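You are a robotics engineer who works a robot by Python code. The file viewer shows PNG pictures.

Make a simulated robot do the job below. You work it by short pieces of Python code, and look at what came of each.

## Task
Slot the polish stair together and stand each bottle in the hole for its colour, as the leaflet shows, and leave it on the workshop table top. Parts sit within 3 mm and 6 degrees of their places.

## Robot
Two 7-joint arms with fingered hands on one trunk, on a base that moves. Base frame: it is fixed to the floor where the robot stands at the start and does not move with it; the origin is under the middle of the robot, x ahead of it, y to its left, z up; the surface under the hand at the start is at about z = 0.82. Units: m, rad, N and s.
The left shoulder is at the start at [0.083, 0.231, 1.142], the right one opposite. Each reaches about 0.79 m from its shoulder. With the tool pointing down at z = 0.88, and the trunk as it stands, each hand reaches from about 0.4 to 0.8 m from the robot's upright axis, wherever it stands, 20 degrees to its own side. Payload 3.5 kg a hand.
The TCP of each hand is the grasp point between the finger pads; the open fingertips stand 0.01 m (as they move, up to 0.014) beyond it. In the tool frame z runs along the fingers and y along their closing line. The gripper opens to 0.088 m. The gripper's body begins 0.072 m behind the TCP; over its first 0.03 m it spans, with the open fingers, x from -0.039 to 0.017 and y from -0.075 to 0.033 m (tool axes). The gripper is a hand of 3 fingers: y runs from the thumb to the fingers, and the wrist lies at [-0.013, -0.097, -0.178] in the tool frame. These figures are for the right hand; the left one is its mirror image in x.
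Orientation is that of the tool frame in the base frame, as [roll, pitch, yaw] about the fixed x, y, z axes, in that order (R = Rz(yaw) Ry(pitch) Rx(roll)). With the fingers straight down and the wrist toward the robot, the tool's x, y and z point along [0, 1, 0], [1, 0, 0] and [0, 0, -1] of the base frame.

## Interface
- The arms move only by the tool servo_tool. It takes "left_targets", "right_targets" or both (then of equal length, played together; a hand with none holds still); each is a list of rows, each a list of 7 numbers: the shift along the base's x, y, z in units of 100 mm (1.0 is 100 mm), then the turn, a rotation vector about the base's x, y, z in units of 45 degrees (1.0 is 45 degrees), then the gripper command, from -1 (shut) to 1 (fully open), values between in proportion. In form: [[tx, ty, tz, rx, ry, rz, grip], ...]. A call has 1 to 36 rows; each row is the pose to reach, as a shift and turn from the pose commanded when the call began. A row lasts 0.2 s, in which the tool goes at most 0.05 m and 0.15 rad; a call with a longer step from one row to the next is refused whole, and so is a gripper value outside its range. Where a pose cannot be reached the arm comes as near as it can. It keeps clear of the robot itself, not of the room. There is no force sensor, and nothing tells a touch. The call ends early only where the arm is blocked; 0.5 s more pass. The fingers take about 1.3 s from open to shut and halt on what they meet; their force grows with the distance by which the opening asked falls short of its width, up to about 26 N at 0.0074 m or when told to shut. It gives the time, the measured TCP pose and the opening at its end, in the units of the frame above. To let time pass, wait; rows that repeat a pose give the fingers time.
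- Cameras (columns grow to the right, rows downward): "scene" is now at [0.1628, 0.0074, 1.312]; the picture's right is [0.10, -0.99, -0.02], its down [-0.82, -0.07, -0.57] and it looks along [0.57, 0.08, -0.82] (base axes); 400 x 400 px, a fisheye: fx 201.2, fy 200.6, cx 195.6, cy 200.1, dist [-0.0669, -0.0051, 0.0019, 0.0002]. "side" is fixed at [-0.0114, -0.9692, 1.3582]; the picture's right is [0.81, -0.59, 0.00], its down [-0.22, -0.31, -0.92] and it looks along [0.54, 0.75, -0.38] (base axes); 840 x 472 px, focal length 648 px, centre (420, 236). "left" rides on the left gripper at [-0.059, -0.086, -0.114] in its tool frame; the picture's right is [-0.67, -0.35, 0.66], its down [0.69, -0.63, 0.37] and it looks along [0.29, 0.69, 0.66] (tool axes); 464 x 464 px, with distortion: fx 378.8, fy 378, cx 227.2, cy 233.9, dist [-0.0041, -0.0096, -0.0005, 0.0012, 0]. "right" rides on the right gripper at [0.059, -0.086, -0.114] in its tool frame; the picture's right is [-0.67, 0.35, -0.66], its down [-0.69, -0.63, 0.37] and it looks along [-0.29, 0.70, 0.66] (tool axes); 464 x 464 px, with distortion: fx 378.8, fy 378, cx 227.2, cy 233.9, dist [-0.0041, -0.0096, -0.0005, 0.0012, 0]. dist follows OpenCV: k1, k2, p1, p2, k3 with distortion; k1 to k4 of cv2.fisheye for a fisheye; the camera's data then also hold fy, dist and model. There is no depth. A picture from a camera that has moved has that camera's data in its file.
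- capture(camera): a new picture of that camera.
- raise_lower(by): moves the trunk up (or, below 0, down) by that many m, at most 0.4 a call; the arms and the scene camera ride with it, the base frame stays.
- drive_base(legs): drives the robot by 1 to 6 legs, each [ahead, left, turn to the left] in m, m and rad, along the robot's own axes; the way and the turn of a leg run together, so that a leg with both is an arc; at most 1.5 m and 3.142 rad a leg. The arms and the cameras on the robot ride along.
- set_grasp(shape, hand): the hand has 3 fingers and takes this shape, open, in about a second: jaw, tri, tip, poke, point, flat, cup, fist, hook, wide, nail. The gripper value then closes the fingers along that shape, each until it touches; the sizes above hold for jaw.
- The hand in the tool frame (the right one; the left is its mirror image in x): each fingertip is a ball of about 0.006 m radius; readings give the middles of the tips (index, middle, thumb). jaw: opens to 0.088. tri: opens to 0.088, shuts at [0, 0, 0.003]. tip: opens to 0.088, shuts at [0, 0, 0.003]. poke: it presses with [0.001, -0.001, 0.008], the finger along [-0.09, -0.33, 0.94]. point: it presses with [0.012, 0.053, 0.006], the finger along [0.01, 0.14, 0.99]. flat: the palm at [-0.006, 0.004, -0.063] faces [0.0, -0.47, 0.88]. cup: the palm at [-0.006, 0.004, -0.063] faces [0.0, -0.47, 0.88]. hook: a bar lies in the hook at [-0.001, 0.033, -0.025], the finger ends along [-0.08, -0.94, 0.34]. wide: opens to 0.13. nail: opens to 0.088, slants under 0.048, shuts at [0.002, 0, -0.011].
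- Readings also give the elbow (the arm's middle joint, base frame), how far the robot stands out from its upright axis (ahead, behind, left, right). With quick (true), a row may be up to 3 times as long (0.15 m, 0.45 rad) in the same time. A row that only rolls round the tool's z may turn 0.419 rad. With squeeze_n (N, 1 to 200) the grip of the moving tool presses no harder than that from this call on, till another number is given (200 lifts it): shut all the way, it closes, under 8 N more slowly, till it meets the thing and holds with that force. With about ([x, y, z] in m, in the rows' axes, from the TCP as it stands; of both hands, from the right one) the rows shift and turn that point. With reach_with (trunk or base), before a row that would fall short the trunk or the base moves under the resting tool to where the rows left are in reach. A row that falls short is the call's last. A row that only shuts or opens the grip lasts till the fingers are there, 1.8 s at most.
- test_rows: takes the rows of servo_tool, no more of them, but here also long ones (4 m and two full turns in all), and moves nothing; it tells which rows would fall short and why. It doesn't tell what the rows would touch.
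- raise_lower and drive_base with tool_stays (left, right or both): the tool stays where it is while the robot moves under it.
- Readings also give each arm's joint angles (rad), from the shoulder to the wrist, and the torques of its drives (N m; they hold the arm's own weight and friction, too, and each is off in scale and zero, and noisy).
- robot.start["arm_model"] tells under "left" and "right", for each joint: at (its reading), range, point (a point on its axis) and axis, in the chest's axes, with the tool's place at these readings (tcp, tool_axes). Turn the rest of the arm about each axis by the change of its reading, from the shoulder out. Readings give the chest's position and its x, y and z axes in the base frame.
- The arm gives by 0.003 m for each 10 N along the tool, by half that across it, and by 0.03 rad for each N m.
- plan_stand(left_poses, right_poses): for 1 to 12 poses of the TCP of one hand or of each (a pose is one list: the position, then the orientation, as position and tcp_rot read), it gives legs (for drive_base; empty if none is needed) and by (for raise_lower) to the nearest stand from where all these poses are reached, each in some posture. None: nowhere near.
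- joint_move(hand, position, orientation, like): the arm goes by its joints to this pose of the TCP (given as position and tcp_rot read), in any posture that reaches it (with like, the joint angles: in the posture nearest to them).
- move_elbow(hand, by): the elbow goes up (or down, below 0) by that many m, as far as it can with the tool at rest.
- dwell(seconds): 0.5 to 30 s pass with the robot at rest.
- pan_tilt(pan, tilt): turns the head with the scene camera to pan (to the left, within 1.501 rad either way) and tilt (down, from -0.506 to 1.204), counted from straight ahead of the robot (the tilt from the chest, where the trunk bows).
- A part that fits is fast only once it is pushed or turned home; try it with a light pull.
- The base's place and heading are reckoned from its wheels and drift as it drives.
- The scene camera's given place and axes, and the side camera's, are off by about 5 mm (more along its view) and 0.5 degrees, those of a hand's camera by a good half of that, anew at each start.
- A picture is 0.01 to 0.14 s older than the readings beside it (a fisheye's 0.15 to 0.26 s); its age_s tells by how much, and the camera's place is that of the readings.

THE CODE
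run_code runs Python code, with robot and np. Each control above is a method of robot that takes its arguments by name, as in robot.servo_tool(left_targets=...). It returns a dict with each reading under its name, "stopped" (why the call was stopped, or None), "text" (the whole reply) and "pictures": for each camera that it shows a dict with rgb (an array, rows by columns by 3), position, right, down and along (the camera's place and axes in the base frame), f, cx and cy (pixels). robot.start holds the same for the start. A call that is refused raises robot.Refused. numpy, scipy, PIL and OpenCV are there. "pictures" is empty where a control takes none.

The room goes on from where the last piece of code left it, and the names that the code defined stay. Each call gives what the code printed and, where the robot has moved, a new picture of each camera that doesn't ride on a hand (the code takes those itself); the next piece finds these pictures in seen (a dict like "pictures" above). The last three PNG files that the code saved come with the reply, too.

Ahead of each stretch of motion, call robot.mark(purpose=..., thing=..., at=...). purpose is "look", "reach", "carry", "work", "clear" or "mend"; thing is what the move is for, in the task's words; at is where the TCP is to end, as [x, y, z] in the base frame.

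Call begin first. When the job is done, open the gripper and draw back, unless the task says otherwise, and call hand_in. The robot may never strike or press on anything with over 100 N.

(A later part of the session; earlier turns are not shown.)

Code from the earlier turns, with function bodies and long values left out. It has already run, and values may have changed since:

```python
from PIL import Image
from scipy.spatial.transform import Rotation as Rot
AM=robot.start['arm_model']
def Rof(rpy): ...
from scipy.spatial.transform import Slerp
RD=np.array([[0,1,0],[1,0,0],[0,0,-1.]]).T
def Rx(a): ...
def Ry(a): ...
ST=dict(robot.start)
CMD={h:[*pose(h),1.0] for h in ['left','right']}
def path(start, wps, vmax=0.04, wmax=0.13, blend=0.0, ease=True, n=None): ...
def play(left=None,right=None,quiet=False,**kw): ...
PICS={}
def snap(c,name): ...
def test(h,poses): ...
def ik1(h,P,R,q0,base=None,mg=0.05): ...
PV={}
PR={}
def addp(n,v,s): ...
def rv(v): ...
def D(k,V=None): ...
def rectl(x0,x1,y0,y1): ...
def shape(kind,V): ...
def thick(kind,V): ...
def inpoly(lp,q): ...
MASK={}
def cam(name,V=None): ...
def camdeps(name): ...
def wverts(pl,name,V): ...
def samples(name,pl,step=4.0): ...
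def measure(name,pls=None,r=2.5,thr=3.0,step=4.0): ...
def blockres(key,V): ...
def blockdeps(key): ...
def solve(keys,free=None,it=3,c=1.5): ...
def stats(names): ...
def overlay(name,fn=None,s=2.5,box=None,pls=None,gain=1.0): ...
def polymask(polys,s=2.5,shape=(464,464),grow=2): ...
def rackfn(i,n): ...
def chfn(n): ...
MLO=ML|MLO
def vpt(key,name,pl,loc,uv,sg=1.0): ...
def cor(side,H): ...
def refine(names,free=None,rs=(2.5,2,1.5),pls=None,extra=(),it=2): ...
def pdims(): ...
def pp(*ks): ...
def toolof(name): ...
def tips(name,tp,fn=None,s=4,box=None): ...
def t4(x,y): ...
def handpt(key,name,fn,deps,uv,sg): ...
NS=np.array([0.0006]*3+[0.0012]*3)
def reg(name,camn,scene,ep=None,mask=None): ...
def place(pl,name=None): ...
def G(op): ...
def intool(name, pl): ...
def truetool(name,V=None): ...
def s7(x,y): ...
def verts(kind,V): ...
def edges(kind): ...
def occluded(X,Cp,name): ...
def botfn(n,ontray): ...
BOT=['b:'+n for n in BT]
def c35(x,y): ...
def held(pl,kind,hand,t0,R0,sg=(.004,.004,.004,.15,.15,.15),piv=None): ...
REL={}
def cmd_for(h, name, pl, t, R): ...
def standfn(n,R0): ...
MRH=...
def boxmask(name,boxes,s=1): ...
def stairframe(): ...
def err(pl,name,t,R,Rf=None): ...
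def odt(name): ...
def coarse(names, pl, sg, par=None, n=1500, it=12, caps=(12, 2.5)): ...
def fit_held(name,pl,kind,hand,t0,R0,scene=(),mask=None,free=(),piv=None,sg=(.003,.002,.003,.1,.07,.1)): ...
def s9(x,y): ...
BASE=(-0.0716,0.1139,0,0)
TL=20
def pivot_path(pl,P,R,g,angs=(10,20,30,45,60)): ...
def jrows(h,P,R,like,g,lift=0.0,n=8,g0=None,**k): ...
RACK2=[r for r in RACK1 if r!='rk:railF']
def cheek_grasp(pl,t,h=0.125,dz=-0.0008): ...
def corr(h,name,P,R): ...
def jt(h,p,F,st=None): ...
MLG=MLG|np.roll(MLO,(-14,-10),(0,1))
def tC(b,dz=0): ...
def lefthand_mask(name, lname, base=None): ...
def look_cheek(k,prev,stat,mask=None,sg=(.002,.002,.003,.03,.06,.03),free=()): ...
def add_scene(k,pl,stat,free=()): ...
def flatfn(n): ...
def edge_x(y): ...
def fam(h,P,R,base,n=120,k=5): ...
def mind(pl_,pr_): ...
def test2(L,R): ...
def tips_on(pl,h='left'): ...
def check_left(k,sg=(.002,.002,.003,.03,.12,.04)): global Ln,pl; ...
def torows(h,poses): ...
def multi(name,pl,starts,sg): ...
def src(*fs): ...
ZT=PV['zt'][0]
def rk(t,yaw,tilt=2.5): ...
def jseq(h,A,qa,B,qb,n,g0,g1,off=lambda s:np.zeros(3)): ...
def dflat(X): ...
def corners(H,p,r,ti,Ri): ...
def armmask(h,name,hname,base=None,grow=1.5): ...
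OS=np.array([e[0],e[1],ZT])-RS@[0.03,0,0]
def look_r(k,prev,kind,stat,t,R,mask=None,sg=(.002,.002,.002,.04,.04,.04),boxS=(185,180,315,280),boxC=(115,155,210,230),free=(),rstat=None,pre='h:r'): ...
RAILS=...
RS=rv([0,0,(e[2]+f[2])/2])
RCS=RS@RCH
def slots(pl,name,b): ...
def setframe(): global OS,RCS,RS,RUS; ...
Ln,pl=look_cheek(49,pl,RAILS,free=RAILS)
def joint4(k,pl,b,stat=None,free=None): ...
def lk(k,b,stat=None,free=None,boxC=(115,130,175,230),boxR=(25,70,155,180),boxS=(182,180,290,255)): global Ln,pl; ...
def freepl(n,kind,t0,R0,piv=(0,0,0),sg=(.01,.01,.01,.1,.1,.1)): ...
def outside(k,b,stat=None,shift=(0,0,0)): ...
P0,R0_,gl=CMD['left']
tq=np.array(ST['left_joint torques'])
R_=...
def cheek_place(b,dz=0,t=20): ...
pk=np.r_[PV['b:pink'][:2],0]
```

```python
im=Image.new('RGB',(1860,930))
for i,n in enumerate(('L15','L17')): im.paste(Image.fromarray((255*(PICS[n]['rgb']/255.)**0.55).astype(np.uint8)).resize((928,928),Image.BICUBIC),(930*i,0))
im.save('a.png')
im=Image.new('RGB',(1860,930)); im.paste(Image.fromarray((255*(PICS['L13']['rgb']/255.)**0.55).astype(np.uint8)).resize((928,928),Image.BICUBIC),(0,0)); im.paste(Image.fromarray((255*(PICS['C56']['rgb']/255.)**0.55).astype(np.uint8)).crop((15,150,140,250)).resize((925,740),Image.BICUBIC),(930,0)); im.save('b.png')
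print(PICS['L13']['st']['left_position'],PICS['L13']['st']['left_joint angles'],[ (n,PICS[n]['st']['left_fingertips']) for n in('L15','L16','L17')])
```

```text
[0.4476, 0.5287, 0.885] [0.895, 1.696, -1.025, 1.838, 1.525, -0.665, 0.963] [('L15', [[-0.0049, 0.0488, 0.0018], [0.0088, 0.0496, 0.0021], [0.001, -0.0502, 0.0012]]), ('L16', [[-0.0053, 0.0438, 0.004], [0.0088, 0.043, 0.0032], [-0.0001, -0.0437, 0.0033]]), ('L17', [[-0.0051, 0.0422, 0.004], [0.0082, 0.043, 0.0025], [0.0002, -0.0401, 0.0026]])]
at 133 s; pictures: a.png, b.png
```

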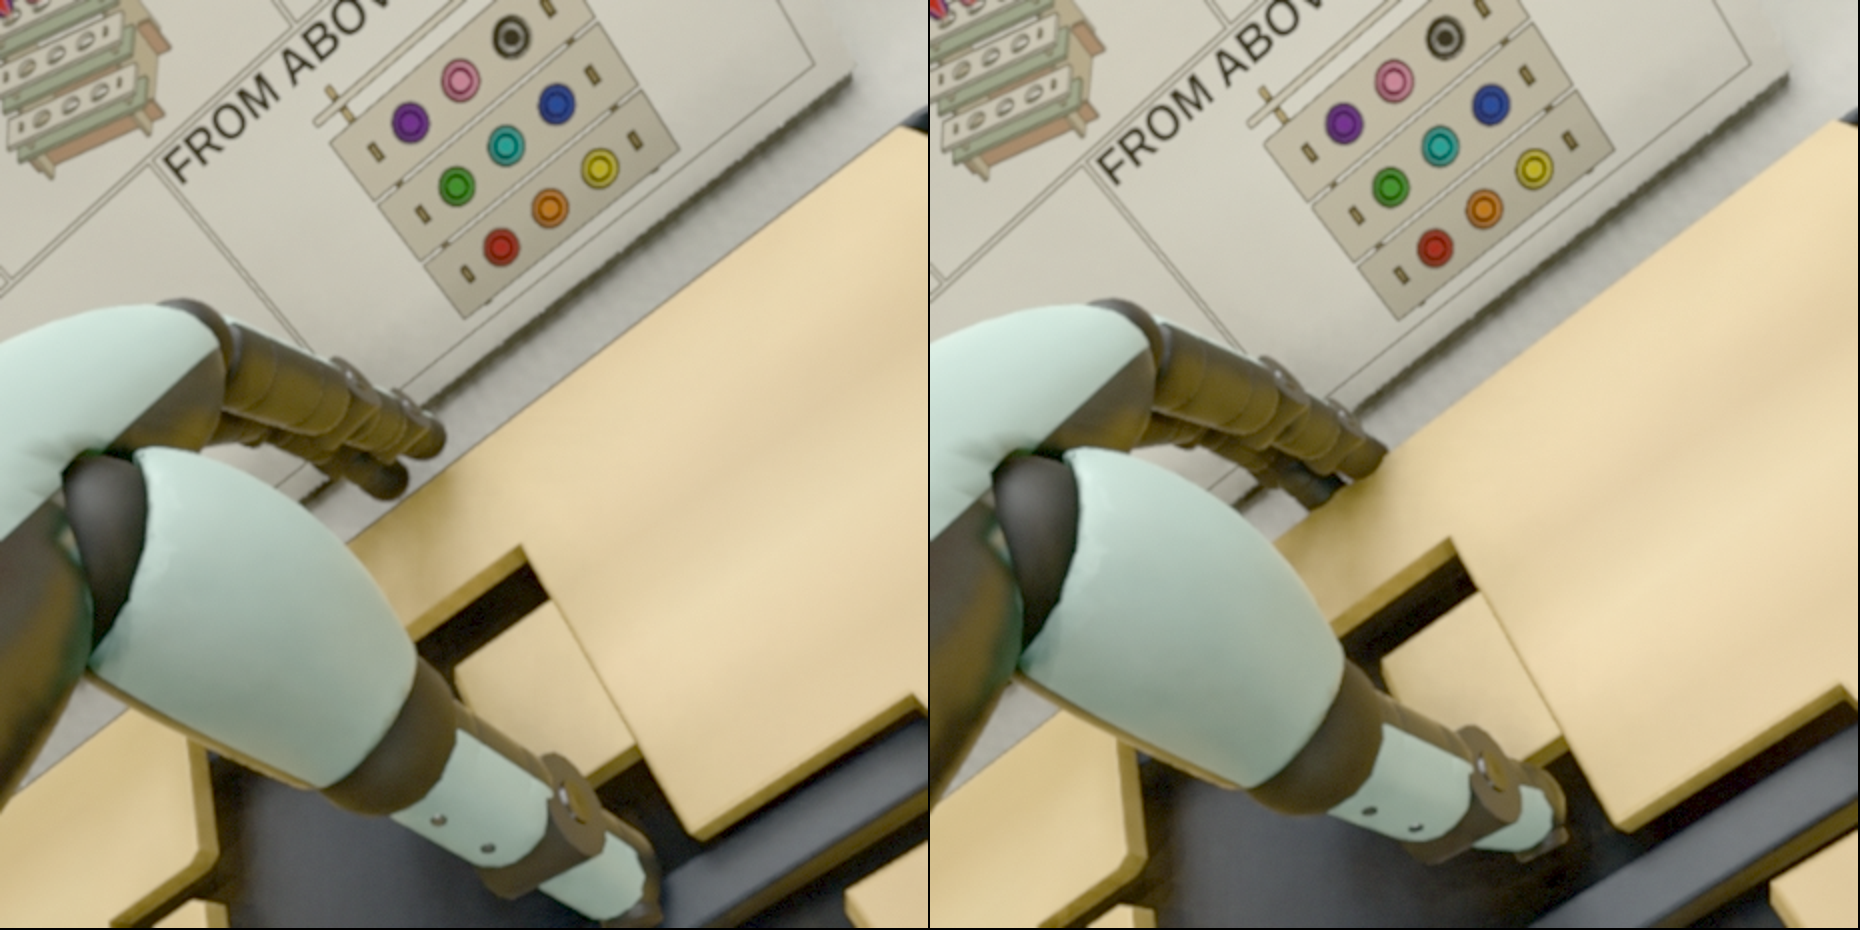

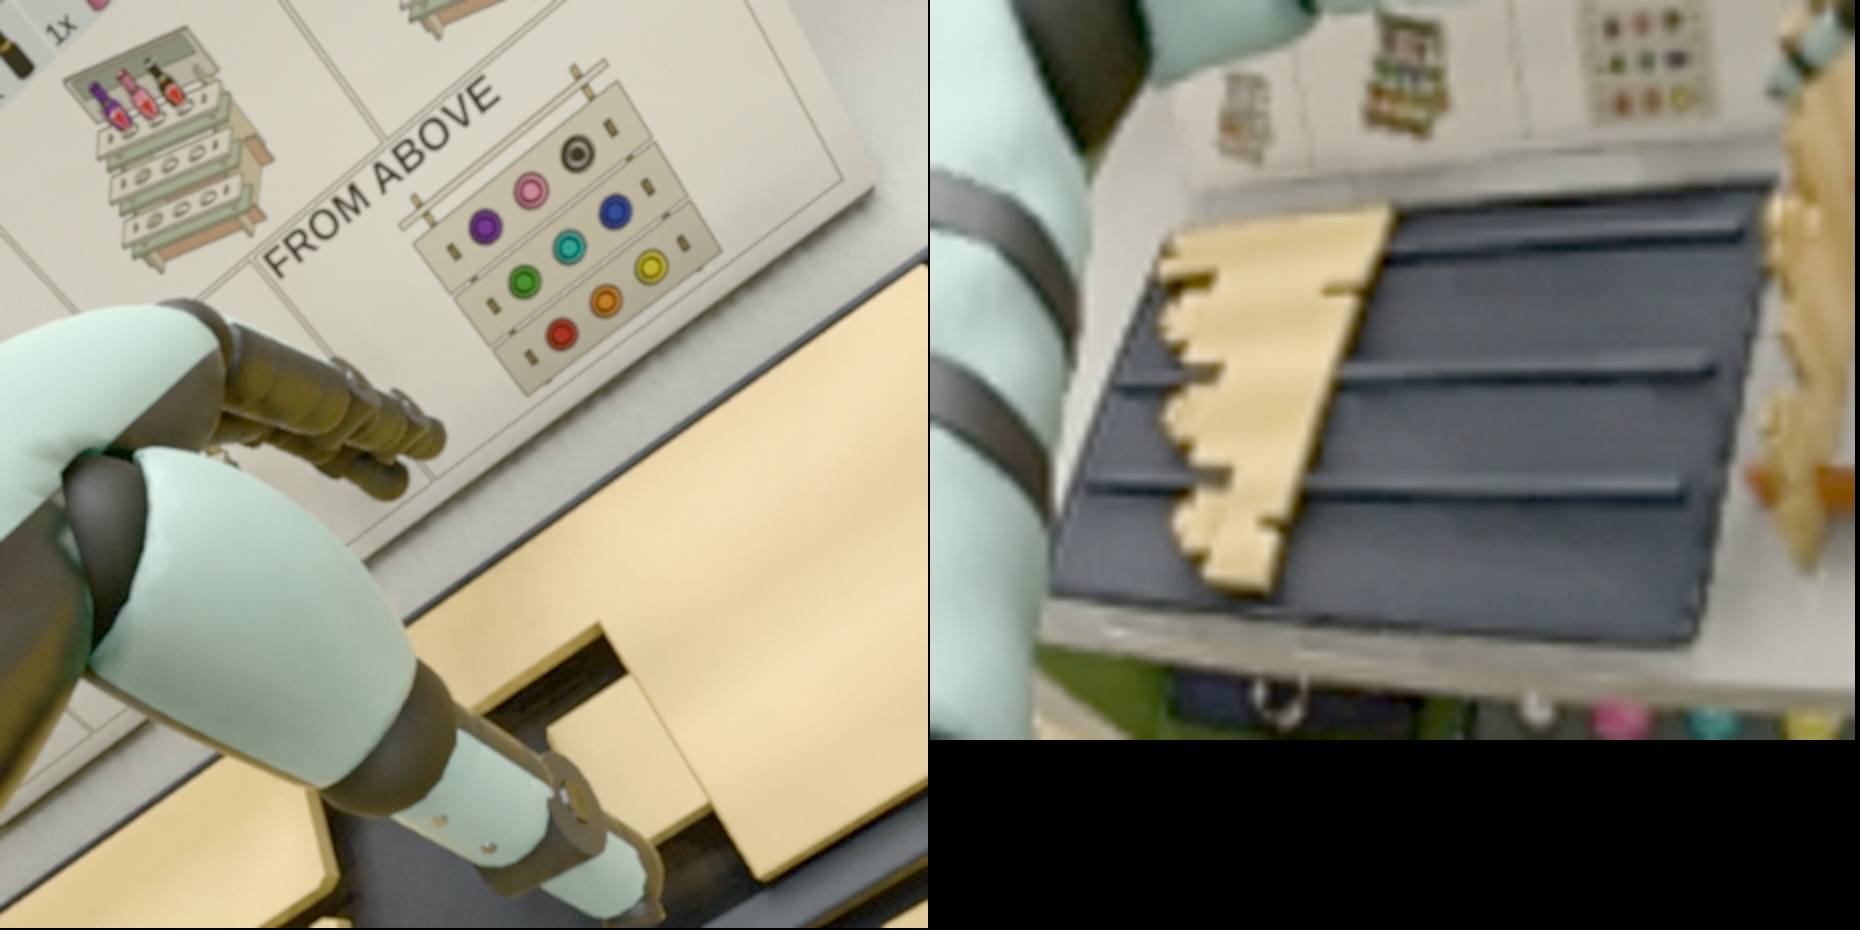

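```python
TIPL=np.array([[-0.0051,0.0422,0.004],[0.0082,0.043,0.0025],[0.0002,-0.0401,0.0026]])
def cheek_grasp2(pl,t,h=0.1235,dmid=-0.0002,dth=-0.001):
    ct,cR=place(pl); best=None
    for p in np.arange(-4,4,0.05):
        R=cR@Ry(p)@Rx(-t)@RD; z=(TIPL@R.T)[:,2]; e=abs(z[2]-z[1]-(dth-dmid))
        if best is None or e<best[0]: best=(e,R,z)
    _,R,z=best; print('depths',((z-z[1]+dmid)*1e3).round(1))
    return ct+cR@[0.1715,h,0]+[0,0,-z[1]+dmid],R
Pg,Rg=cheek_grasp2('tr:c2',13); print(Pg)
fam('left',Pg,Rg,BASE,n=300,k=8)
pv=pivot_path('tr:c2',Pg,Rg,0,angs=(30,60,90))
for p,r,_ in pv: print(p.round(3)); fam('left',p,r,BASE,n=300,k=5)
```

```text
depths [ 1.3 -0.2 -1. ]
[0.4219 0.7256 0.8439]
    [ 0.64  0.69  0.95  1.13  1.22 -1.9   0.  ] m 0.96 elbow [0.22 0.43 0.93] wrist [0.39 0.65 1.01]
    [ 0.78  0.61  1.16  1.13  1.03 -2.01 -0.08] m 0.85 elbow [0.25 0.41 0.94] wrist [0.39 0.65 1.01]
    [ 0.45  0.88  0.61  1.12  1.5  -1.63  0.07] m 1.08 elbow [0.17 0.47 0.95] wrist [0.39 0.65 1.01]
    [ 1.03  0.55  1.52  1.14  0.62 -2.07 -0.33] m 0.79 elbow [0.3  0.38 0.97] wrist [0.39 0.65 1.01]
    [ 0.3   1.18  0.15  1.11  1.84 -1.22  0.03] m 1.02 elbow [0.13 0.52 1.01] wrist [0.39 0.65 1.01]
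    [ 0.29  1.34 -0.11  1.11  2.05 -1.02 -0.05] m 0.81 elbow [0.13 0.53 1.05] wrist [0.39 0.65 1.01]
    [ 0.49  1.56 -0.7   1.12  2.49 -0.75 -0.29] m 0.37 elbow [0.14 0.53 1.11] wrist [0.39 0.65 1.01]
    [ 1.52  1.61 -2.23  1.13 -2.81 -0.6  -0.95] m 0.05 elbow [0.19 0.51 1.17] wrist [0.39 0.65 1.01]
    [ 1.68  1.55 -2.52  1.12 -2.54 -0.63 -1.11] m 0.05 elbow [0.21 0.51 1.18] wrist [0.39 0.65 1.01]
[0.424 0.706 0.909]
    [ 0.66  0.52  0.82  1.63  0.83 -1.98 -0.01] m 0.88 elbow [0.23 0.39 0.91] wrist [0.4  0.54 1.08]
    [ 0.53  0.66  0.66  1.62  0.97 -1.9   0.14] m 0.89 elbow [0.2  0.42 0.91] wrist [0.4  0.54 1.08]
    [ 0.94  0.32  1.15  1.64  0.49 -1.98 -0.38] m 0.72 elbow [0.3  0.32 0.93] wrist [0.4  0.54 1.08]
    [ 1.2   0.24  1.44  1.64  0.17 -1.86 -0.74] m 0.64 elbow [0.34 0.28 0.98] wrist [0.4  0.54 1.08]
    [ 0.28  1.66 -0.3   1.6   1.38 -0.93  0.6 ] m 0.91 elbow [0.12 0.54 1.13] wrist [0.4  0.54 1.08]
    [ 2.14  1.76 -2.52  1.62  1.31 -0.51  0.75] m 0.05 elbow [0.15 0.51 1.23] wrist [0.4  0.54 1.08]
[0.43  0.659 0.96 ]
    [ 0.67  0.31  0.6   1.92  0.25 -1.84 -0.24] m 0.6 elbow [0.24 0.32 0.88] wrist [0.42 0.41 1.09]
    [ 0.52  0.61  0.37  1.91  0.53 -1.94  0.16] m 0.61 elbow [0.2  0.41 0.9 ] wrist [0.42 0.41 1.09]
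    [ 0.44  0.87  0.19  1.9   0.72 -1.95  0.44] m 0.61 elbow [0.17 0.46 0.94] wrist [0.42 0.41 1.09]
    [ 0.44  1.33 -0.17  1.9   0.96 -1.78  0.83] m 0.61 elbow [0.15 0.52 1.05] wrist [0.42 0.41 1.09]
    [ 1.1   1.7  -1.15  1.94  1.03 -1.48  1.12] m 0.58 elbow [0.16 0.52 1.17] wrist [0.42 0.41 1.09]
    [ 2.24  1.61 -2.52  1.92  0.97 -1.25  1.32] m 0.05 elbow [0.19 0.49 1.25] wrist [0.42 0.41 1.09]
[0.438 0.597 0.986]
    [ 0.57  0.14  0.31  1.98 -0.43 -1.5  -0.41] m 0.54 elbow [0.21 0.27 0.85] wrist [0.43 0.3  1.04]
    [ 0.75 -0.2   0.64  1.99 -0.68 -1.09 -0.83] m 0.2 elbow [0.24 0.17 0.87] wrist [0.43 0.3  1.04]
    [ 0.57  0.93 -0.29  1.98  0.4  -2.19  0.6 ] m 0.54 elbow [0.2  0.46 0.96] wrist [0.43 0.3  1.04]
    [ 0.77  1.23 -0.68  1.99  0.78 -2.32  1.03] m 0.52 elbow [0.22 0.5  1.04] wrist [0.43 0.3  1.04]
    [ 1.13  1.39 -1.18  2.01  0.99 -2.31  1.31] m 0.51 elbow [0.23 0.5  1.12] wrist [0.43 0.3  1.04]
at 133 s; pictures: none, as the robot has not moved
```

```python
# freeze the first cheek as a standing part
t_,R_=place(pl,Ln); freepl('s:cL','cheek',t_,R_,(.1,0,0),sg=(.003,.003,.0002,.03,.002,.03)); 
P0,R0_,gl=CMD['left']
Ppre=Pg+[0,0,0.03]
def slerpR(A,B,s): return Slerp([0,1],Rot.from_matrix([A,B]))([s])[0].as_matrix()
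st0=(P0+[0,0,0.0012],R0_,G(0.088))
w=[(P0+RS@[0,-0.012,0.035],R0_,1.0,0.025),(P0+RS@[0,-0.005,0.075],slerpR(R0_,Rg,0.08),1.0),(P0+RS@[-0.005,0.09,0.08],slerpR(R0_,Rg,0.35),1.0,0.048),(Pg+[0.005,-0.07,0.10],slerpR(R0_,Rg,0.85),G(0.084),0.048),(Pg+[0,0,0.05],Rg,G(0.083),0.045),(Ppre,Rg,G(0.083),0.025)]
pl_=[st0,st0]+path(st0,w,blend=0.6); print(len(pl_))
HPL=np.array([[-0.005,0.049,0.002],[0.009,0.05,0.003],[0,-0.05,0.001],[-0.008,0.055,-0.03],[0.015,0.055,-0.03],[0,-0.045,-0.035],[0,0.03,-0.07],[0,-0.03,-0.075],[-.063,-.094,-.122]])
HPR=np.array([.006,.006,.006,.01,.01,.012,.022,.022,.022])
from matplotlib.path import Path as MPath
```

```text
17
Traceback (most recent call last):
  File "code118", line 12, in <module>
    from matplotlib.path import Path as MPath
ModuleNotFoundError: No module named 'matplotlib'
at 133 s; pictures: none, as the robot has not moved
```

```python
def loops(kind):
    s=shape(kind,PV); return [np.array(l,float) for l in s] if isinstance(s,(list,tuple)) else [np.array(s,float)]
def dpart(X,kind,t,R):
    l=(np.atleast_2d(X)-t)@R; d2=np.full(len(l),9.); ins=np.zeros(len(l),bool)
    for lp in loops(kind):
        A=lp; B=np.roll(lp,-1,0); E=B-A; s=np.clip(((l[:,None,:2]-A)*E).sum(-1)/(E*E).sum(-1),0,1)
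        d2=np.minimum(d2,np.linalg.norm(l[:,None,:2]-(A+s[...,None]*E),axis=-1).min(1))
        cr=((A[:,1]>l[:,None,1])!=(B[:,1]>l[:,None,1]))&(l[:,None,0]<A[:,0]+(l[:,None,1]-A[:,1])*E[:,0]/np.where(E[:,1]==0,1e-9,E[:,1])); ins^=cr.sum(1)%2==1
    return np.hypot(np.where(ins,0,d2),np.maximum(0,abs(l[:,2])-0.003))
print([int(((dpart(p+HPL@r.T,'cheek',*place('s:cL'))-HPR).min())*1e3) for p,r,_ in pl_])
r=test('left',pl_)
if 'every row' in r['text']:
    robot.mark(purpose='reach',thing='second side cheek',at=[float(x) for x in Ppre])
    play(left=pl_)
    snap('left','L57'); snap('right','R57'); snap('side','S57'); snap('scene','C57')
    reg('L57','left',['tr:c2'],None,MLO); refine(['L57'],free=lambda n:n=='pic:L57',rs=(4,3,2))
    print(truetool('L57')[0]-CMD['left'][0])
    im=Image.new('RGB',(1860,930)); im.paste(overlay('L57',s=2,gain=1.2),(0,0)); im.paste(Image.fromarray(PICS['R57']['rgb']).crop((0,0,232,260)).resize((830,930),Image.BICUBIC),(930,0)); im.save('a.png')
```

```text
[1, 1, 2, 4, 12, 21, 48, 80, 113, 153, 189, 223, 262, 296, 327, 339, 337]
every row is in reach
left pos [0.4226 0.7262 0.8752] err mm [0.7 0.6 1.3] rot err deg [ 0.05 -0.   -0.21] open 0.077 q [0.785, 1.712, -1.126, 1.192, 2.742, -0.689, -0.407]
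t 137.2
L57 n 202 med px 0.09 in1 1.00 pic mm [ 0.87 -0.92  0.73] deg [-0.08 -0.07  0.03]
[ 0.0026 -0.001   0.0008]
at 138 s; pictures: scene, side, a.png
```

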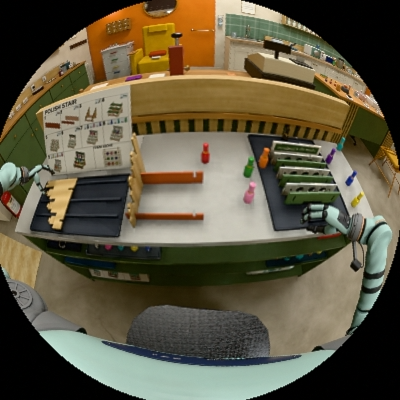

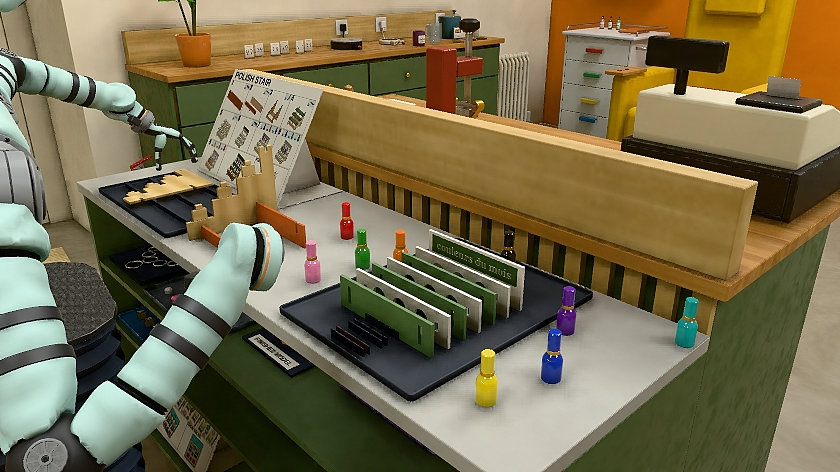

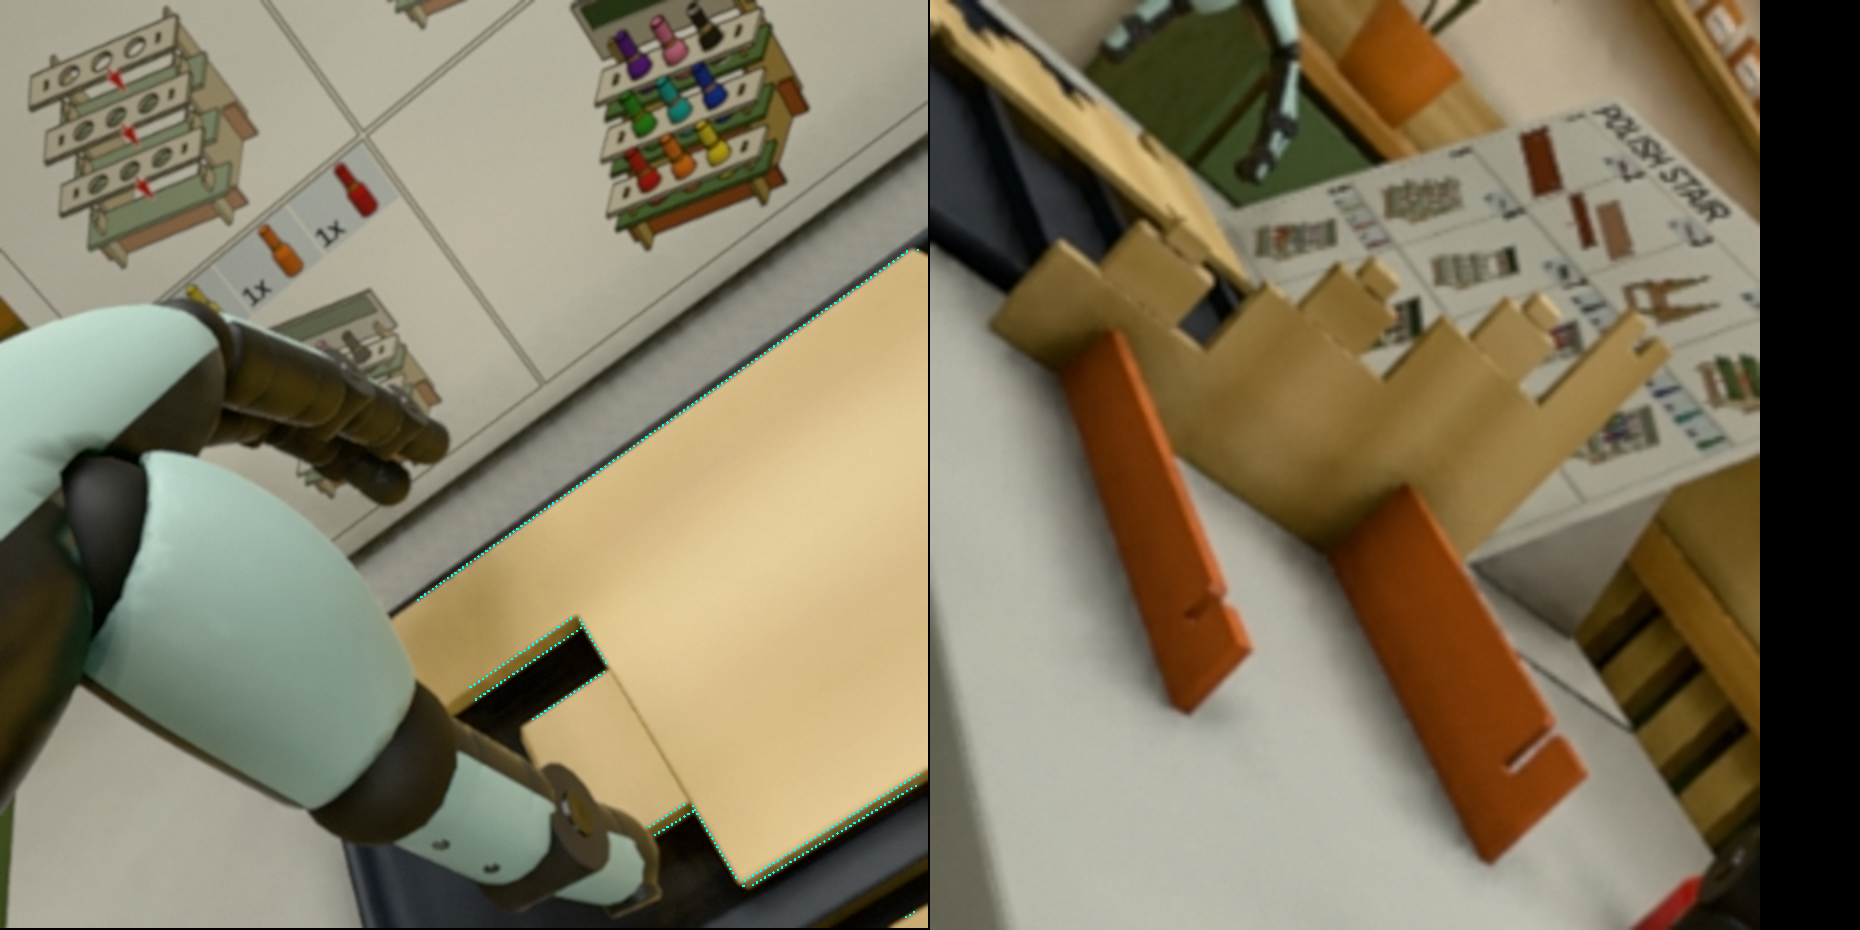

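```python
print(ST['left_fingertips'],ST['left_opening'])
P_,R_=truetool('L57'); ct,cR=place('tr:c2'); print([((P_+R_@tp-ct)@cR*1e3).round(1).tolist() for tp in ST['left_fingertips']])
Pc,Rc=corr('left','L57',Pg,Rg); print(Pc-Pg)
def pivot2(pl,P,R,g,angs,lift):
    ct,cR=place(pl); pv=ct+[0,0,-0.003]; out=[]
    for a,l in zip(angs,lift):
        A=cR@Rx(a)@cR.T; out.append((pv+A@(P-pv)+[0,0,l],A@R,g))
    return out
gl=G(0.063)
angs=list(range(8,89,8)); pv=pivot2('tr:c2',Pc,Rc,gl,angs,[0]*len(angs))
test('left',path(CMD['left'],[(Pc,Rc,G(0.083))])+pv)
```

```text
[[-0.0048, 0.0478, 0.0018], [0.0089, 0.0485, 0.0033], [-0.0004, -0.0471, 0.0011]] 0.077
[[221.8, 116.8, 34.4], [222.7, 129.8, 29.9], [126.9, 121.8, 31.2]]
[-0.0026  0.001  -0.0008]
every row is in reach
at 140 s; pictures: scene, side
```

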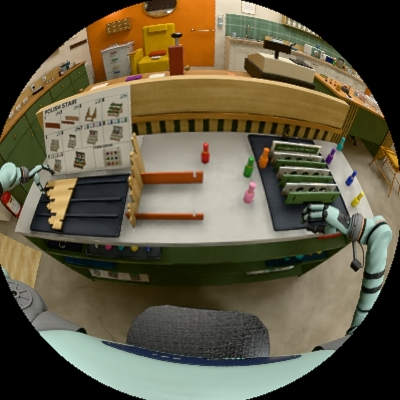

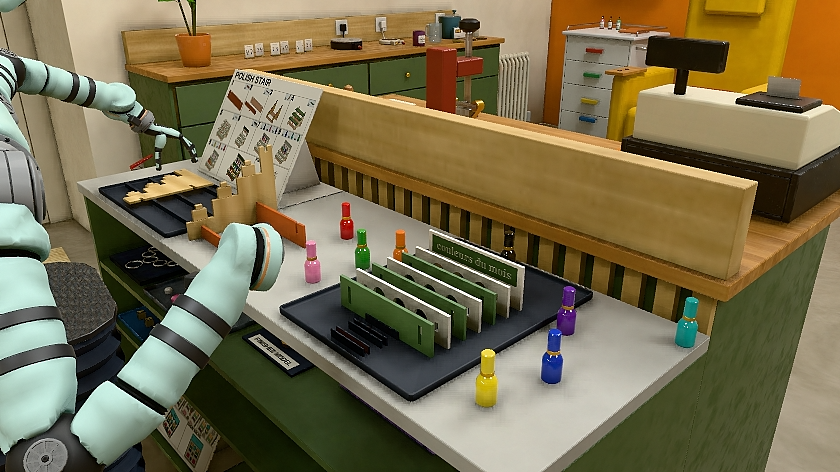

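```python
snap('left','L58'); snap('right','R58'); snap('side','S58')
print(PICS['L58']['position']-PICS['L57']['position'],PICS['R58']['position']-PICS['R57']['position'])
im=Image.new('RGB',(1770,472))
for x,a,b in((0,'L57','L58'),(464,'R57','R58'),(930,'S57','S58')):
    A=PICS[a]['rgb'].astype(float); B=PICS[b]['rgb'].astype(float); B*=A.mean()/B.mean()
    im.paste(Image.fromarray(np.clip(128+3*(A-B),0,255).astype(np.uint8)),(x,0))
im.save('a.png')
```

```text
[-0.0002  0.0001 -0.0001] [0. 0. 0.]
at 142 s; pictures: a.png
```

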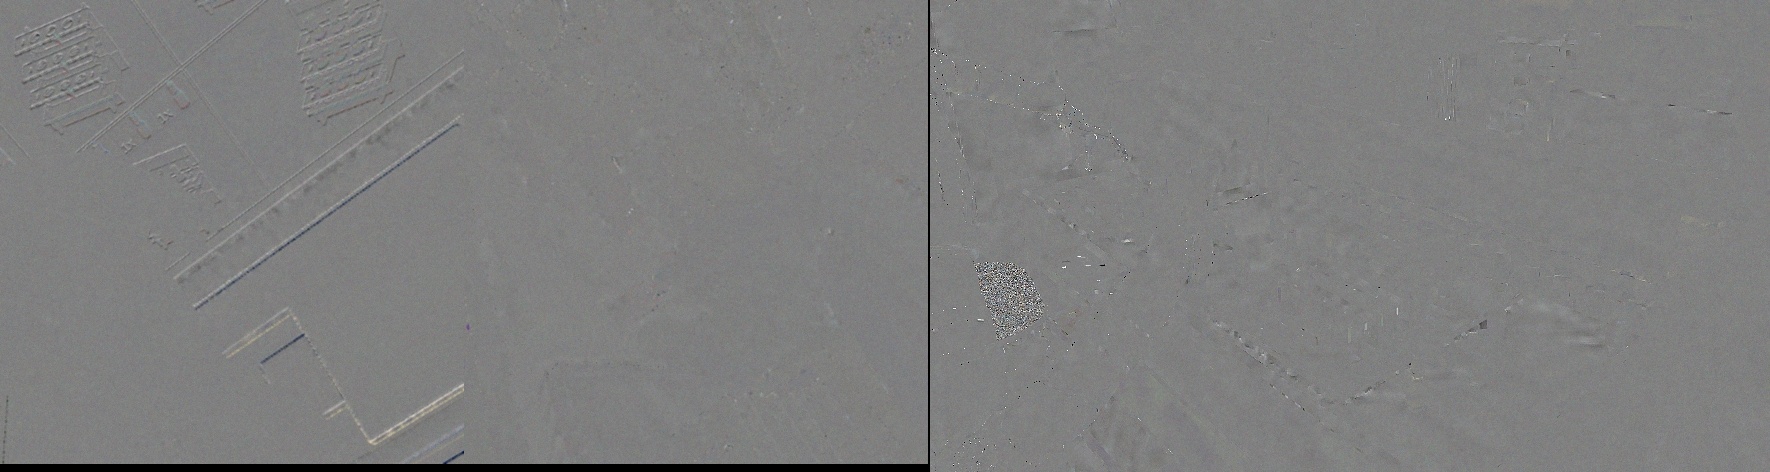

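```python
reg('L58','left',['tr:c2'],None,MLO); refine(['L58'],free=lambda n:n=='pic:L58',rs=(3,2))
Pc,Rc=corr('left','L58',Pg,Rg); Pc=Pc+[0.0005,0,0.0003]
robot.mark(purpose='reach',thing='second side cheek',at=[float(x) for x in Pc])
play(left=path(CMD['left'],[(Pc+[0,0,0.006],Rc,G(0.083),0.015),(Pc,Rc,G(0.083),0.004)]))
def ltips(k,pl_):
    n='L%d'%k; snap('left',n); reg(n,'left',[pl_],None,MLO); PR['pic:'+n]=(np.zeros(6),NS*1.5); refine([n],free=lambda m:m=='pic:'+n,rs=(4,3,2))
    P_,R_=truetool(n); ct,cR=place(pl_); print('read',[((P_+R_@tp-ct)@cR*1e3).round(1).tolist() for tp in ST['left_fingertips']]); print('nominal shut',[((P_+R_@tp-ct)@cR*1e3).round(1).tolist() for tp in TIPL]); overlay(n,'a.png',s=2,gain=1.2)
ltips(59,'tr:c2')
```

```text
L58 n 159 med px 0.35 in1 0.92 pic mm [-1.06 -0.48 -1.58] deg [-0.02 -0.05 -0.13]
left pos [0.422  0.7235 0.8432] err mm [ 0.5 -1.5  2. ] rot err deg [ 0.14  0.1  -0.02] open 0.0785 q [0.607, 1.62, -0.925, 1.147, 2.642, -0.667, -0.394]
t 143.5
L59 n 219 med px 0.24 in1 0.96 pic mm [-0.3  -0.85 -0.03] deg [-0.17 -0.12  0.06]
read [[222.1, 115.9, 1.2], [222.5, 129.5, -2.1], [125.6, 120.8, -1.8]]
nominal shut [[216.1, 115.6, 0.2], [217.0, 128.9, -1.3], [133.9, 120.9, -2.2]]
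at 143 s; pictures: scene, side, a.png
```

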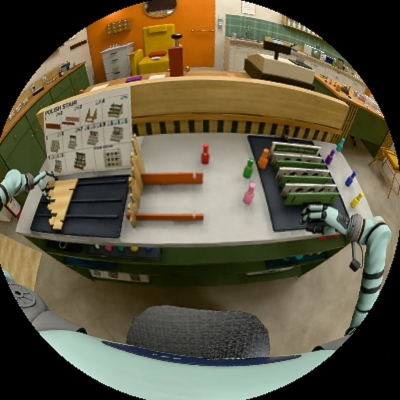

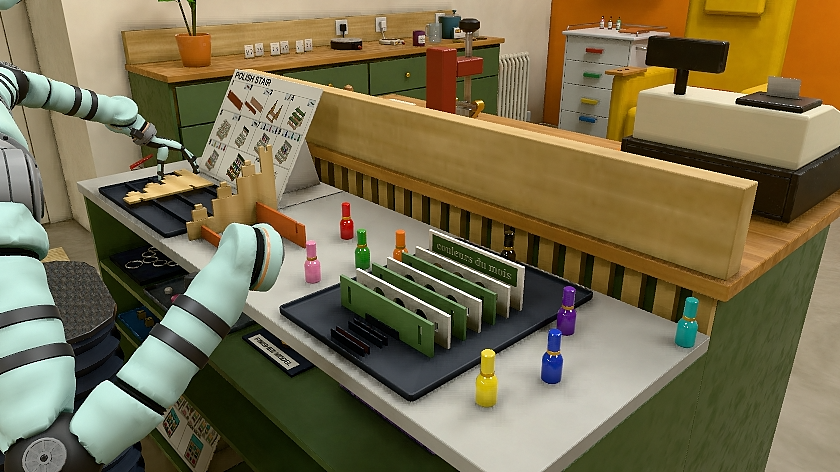

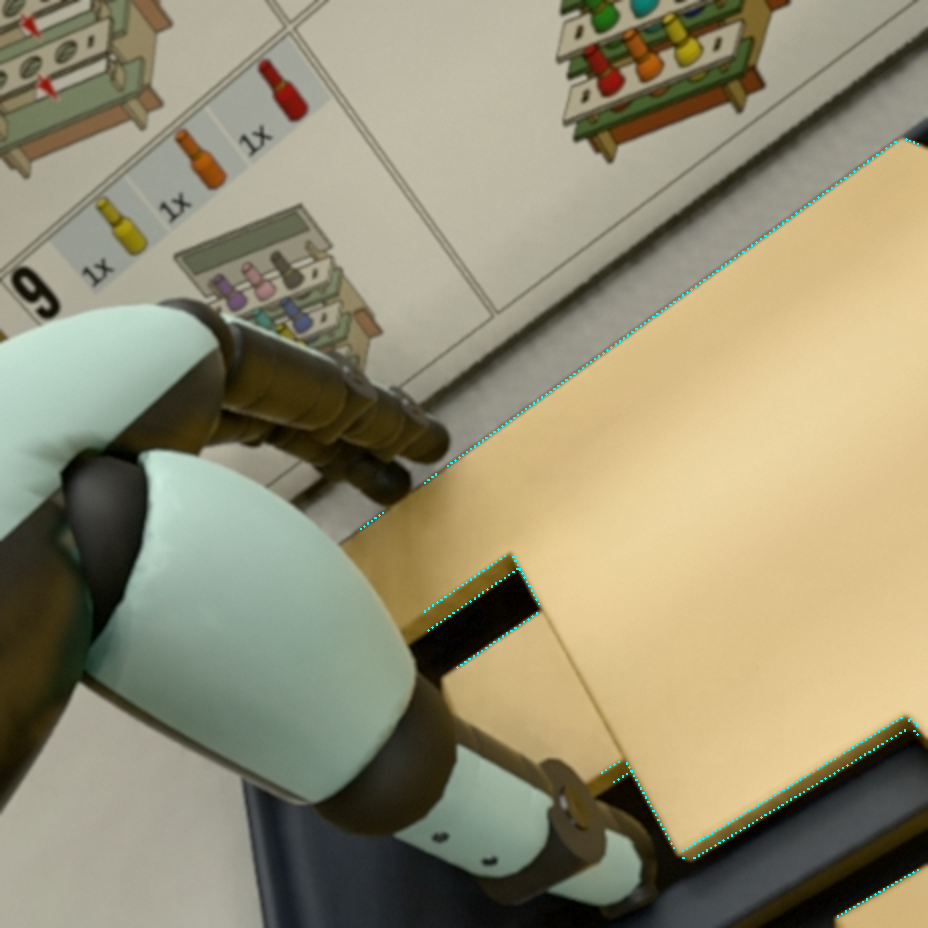

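```python
P0,R0_,_=CMD['left']; P1=P0+cR@[-0.0013,0.0008,0.0008]
robot.mark(purpose='reach',thing='second side cheek',at=[float(x) for x in P1])
play(left=[(P1,R0_,G(0.083)),(P1,R0_,G(0.063))],squeeze_n=16)
snap('left','L60'); Ln='L60'; pl='h:c60'
t0,R0c=intool('L59','tr:c2'); fit_held(Ln,pl,'cheek','left',t0+[0,0.0013,0.0008],R0c,[],MLG,sg=(.002,.002,.002,.02,.03,.02)); tips_on(pl)
t_,R_=place(pl,Ln); print(t_-ct,np.degrees(Rot.from_matrix(R_@cR.T).as_rotvec())); overlay(Ln,'a.png',s=2,gain=1.2)
```

```text
left pos [0.4209 0.7256 0.8429] err mm [ 0.8 -0.1  0.9] rot err deg [ 0.27  0.   -0.11] open 0.075 q [0.546, 1.63, -0.841, 1.162, 2.615, -0.679, -0.37]
t 144.6
coarse 0.07
L60 n 213 med px 0.10 in1 1.00 pic mm [0. 0. 0.] deg [0. 0. 0.]
h:c60 mm [-1.07  0.21 -0.67] deg [0.46 0.16 0.06]
tips in part frame [[215.2, 116.6, 0.8], [219.0, 131.5, -1.2], [131.3, 121.4, -3.1]]
[-0.0014  0.0013 -0.0004] [ 0.389   0.4397 -0.0348]
at 145 s; pictures: scene, side, a.png
```

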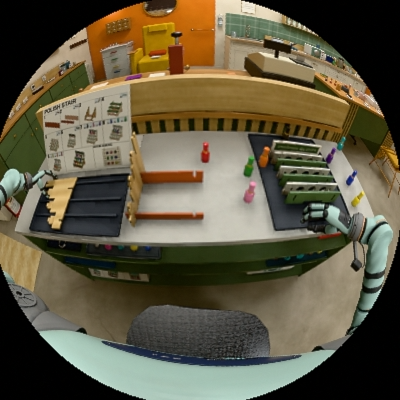

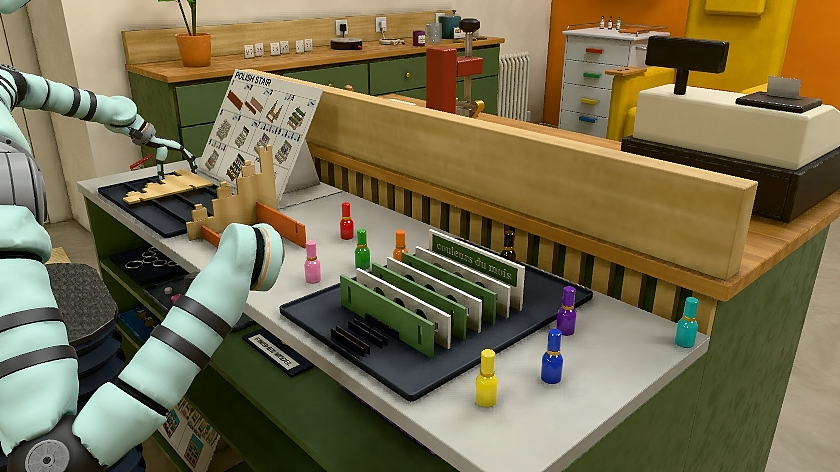

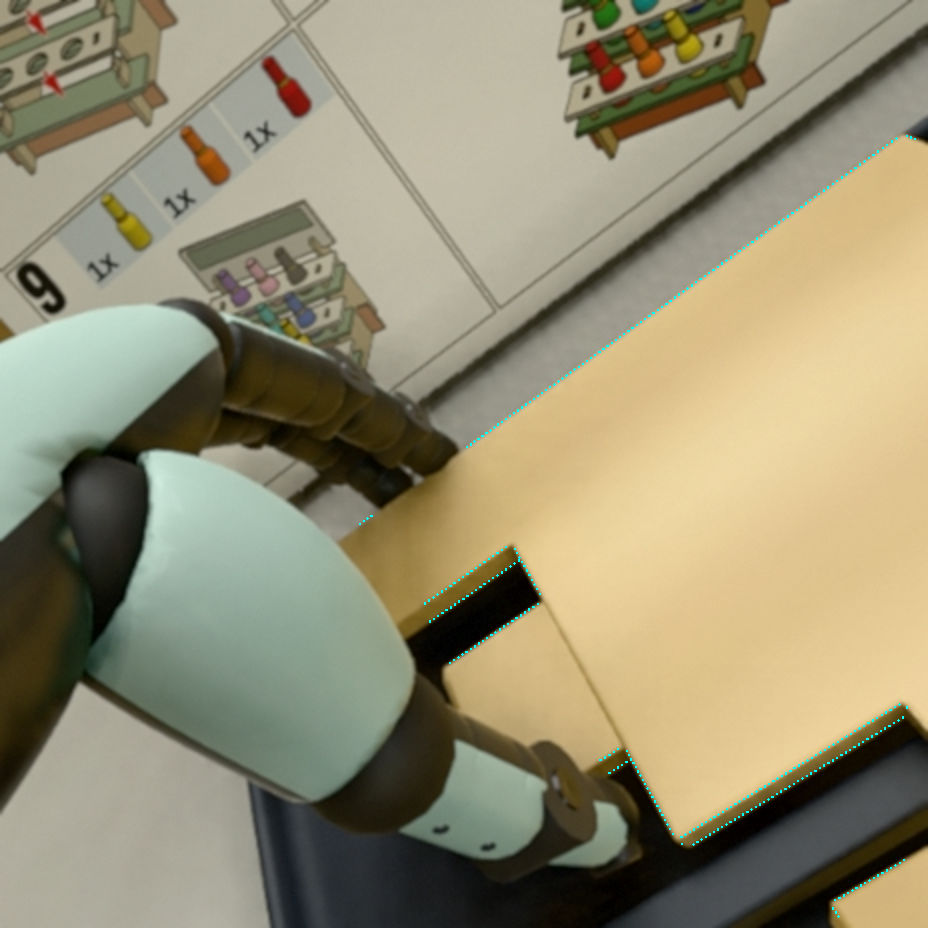

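```python
P0,R0_,gl=CMD['left']; PGR=(P0.copy(),R0_.copy())
pv=pivot2('tr:c2',P0,R0_,gl,[1.5,4,8,10],[0,0,0,0])
robot.mark(purpose='carry',thing='second side cheek',at=[float(x) for x in pv[-1][0]])
play(left=pv)
def chk(k,mask=MLG,sg=(.002,.002,.003,.03,.05,.03)):
    global pl,Ln
    Ln='L%d'%k; snap('left',Ln); prev=pl; pl='h:c%d'%k
    fit_held(Ln,pl,'cheek','left',*REL[prev](PV),[],mask,sg=sg); tips_on(pl); R_=REL[pl](PV)[1]; print('in-hand tilt',np.degrees(np.arctan2(-R_[2,1],-R_[2,2])).round(1))
    t_,R_=place(pl,Ln); print('bottom edge z mm',[round(((t_+R_@[a,0,-0.003])[2]-0.8381)*1e3,1) for a in(0.054,0.185)],t_); overlay(Ln,'a.png',s=2,gain=1.2)
chk(61)
```

```text
left pos [0.42   0.7233 0.8621] err mm [-0.4  0.2 -1.3] rot err deg [-0.07 -0.27 -0.16] open 0.0746 q [0.651, 1.738, -0.963, 1.346, 2.269, -0.534, -0.133]
t 145.7
coarse 0.11
L61 n 216 med px 0.12 in1 0.99 pic mm [0. 0. 0.] deg [0. 0. 0.]
h:c61 mm [0.04 1.04 0.57] deg [ 0.04 -0.32 -0.02]
tips in part frame [[213.2, 116.9, -0.1], [214.7, 130.9, -1.8], [131.0, 121.0, -2.2]]
in-hand tilt 12.9
bottom edge z mm [np.float64(0.7), np.float64(-0.0)] [0.267  0.5832 0.842 ]
at 146 s; pictures: scene, side, a.png
```

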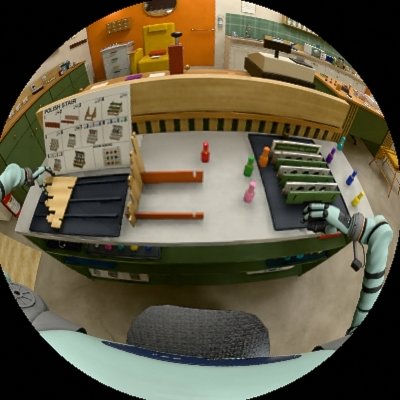

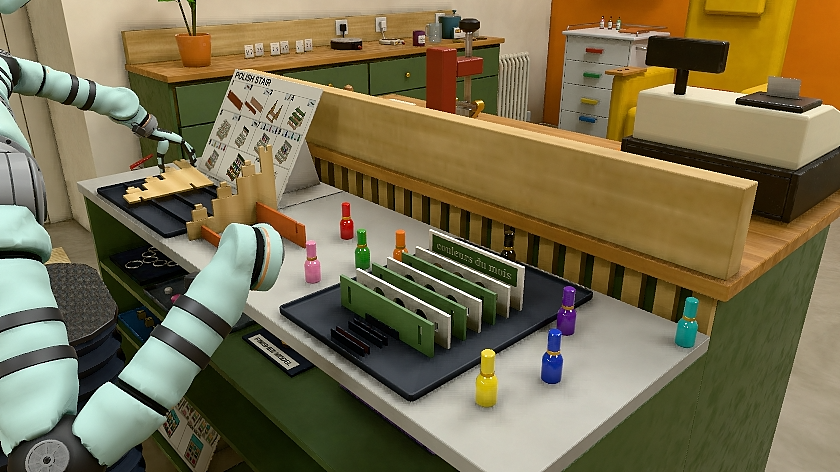

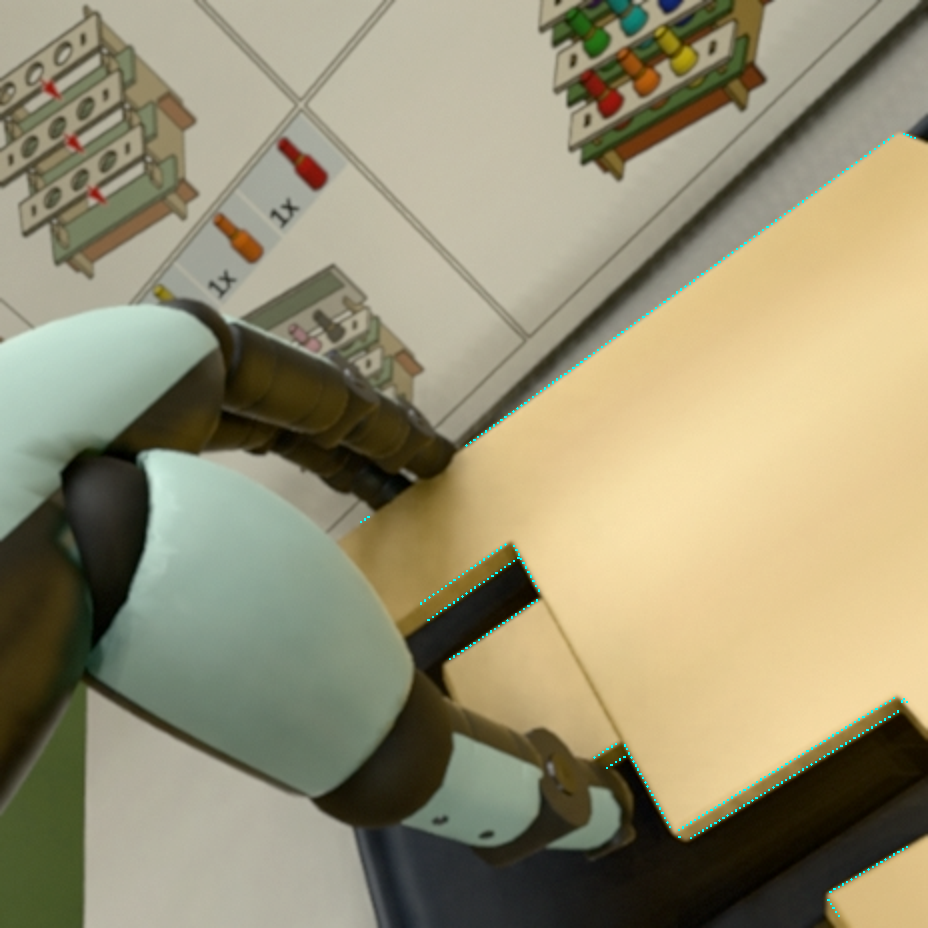

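```python
reg('R58','right',['s:cL']+RAILS+BOT+RACK2,None,MRH); reg('S58','side',['s:cL']+RAILS+BOT); MASK['S58']=armmask('right','S58','R58')
reg('C57','scene',['s:cL']+RAILS)
refine(['R58','S58','C57'],free=lambda n:n in ['s:cL','pic:R58','pic:C57']+RAILS,rs=(2.5,2,1.5)); setframe(); slots('s:cL',None,0.085)
gl=CMD['left'][2]
angs=[15,22,29,36,43,50,57,64,71,78,84]; pv=pivot2('tr:c2',*PGR,gl,angs,[0,0,0,0,0,0,0,0.0005,0.002,0.008,0.022])
ti,Ri=REL[pl](PV)
def hand_for(t,R): Rh=R@Ri.T; return t-Rh@ti,Rh
w=[(*hand_for(np.array([0.27,0.55,ZT+0.11]),RCS),gl),(*hand_for(OS+RS@[-0.035,0.19,0.185],RCS),gl),(*hand_for(OS+RS@[-0.035,0.03,0.19],RCS),gl),(*hand_for(OS+RS@[-0.01,-0.06,0.13],RCS),gl),(*hand_for(tC(-0.076,0.062),RCS),gl,0.025)]
p2=path(pv[-1],w,vmax=0.035,blend=0.8,ease=False)
pl_=pv+p2; print(len(pl_))
CH=np.c_[loops('cheek')[0],np.zeros(len(loops('cheek')[0]))]; CHB=np.r_[CH,np.c_[np.linspace(0,.21,15),np.zeros((15,2))]]
print([int(dpart((p+r@ti)+CHB@(r@Ri).T,'cheek',*place('s:cL')).min()*1e3) for p,r,_ in pl_])
print([int(((dpart(p+HPL@r.T,'cheek',*place('s:cL'))-HPR).min())*1e3) for p,r,_ in pl_])
print(mind(pl_,[CMD['right']]))
r=test('left',pl_)
```

```text
R58 n 792 med px 0.25 in1 0.95 pic mm [-0.25 -0.57  0.39] deg [-0.04  0.02 -0.06]
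S58 n 232 med px 0.19 in1 0.95 pic mm [0. 0. 0.] deg [0. 0. 0.]
C57 n 136 med px 0.29 in1 0.93 pic mm [-0.14 -0.2  -0.16] deg [-0.03  0.02  0.  ]
rail gap [130.51  -0.87   0.  ] yaws [5.93 6.34]
slot a=0.03 vs rail slot (a,b,h) mm [-0.63 -0.61  0.03]
slot a=0.16 vs rail slot (a,b,h) mm [-0.52 -0.25 -0.32]
rot deg [ 0.05  0.15 -0.23]
29
[258, 257, 257, 256, 256, 255, 255, 255, 254, 254, 254, 243, 231, 211, 184, 155, 127, 98, 67, 36, 19, 34, 60, 86, 113, 135, 146, 152, 157]
[297, 279, 261, 242, 223, 204, 184, 165, 147, 132, 121, 114, 111, 109, 110, 118, 128, 132, 131, 129, 130, 134, 138, 139, 145, 153, 153, 152, 152]
[0.77 0.75 0.73 0.71 0.69 0.67 0.66 0.64 0.62 0.59 0.57 0.56 0.54 0.53 0.51 0.49 0.47 0.45 0.43 0.4  0.37 0.34 0.32 0.29 0.26 0.24 0.23 0.22 0.21]
every row is in reach
at 146 s; pictures: scene, side
```

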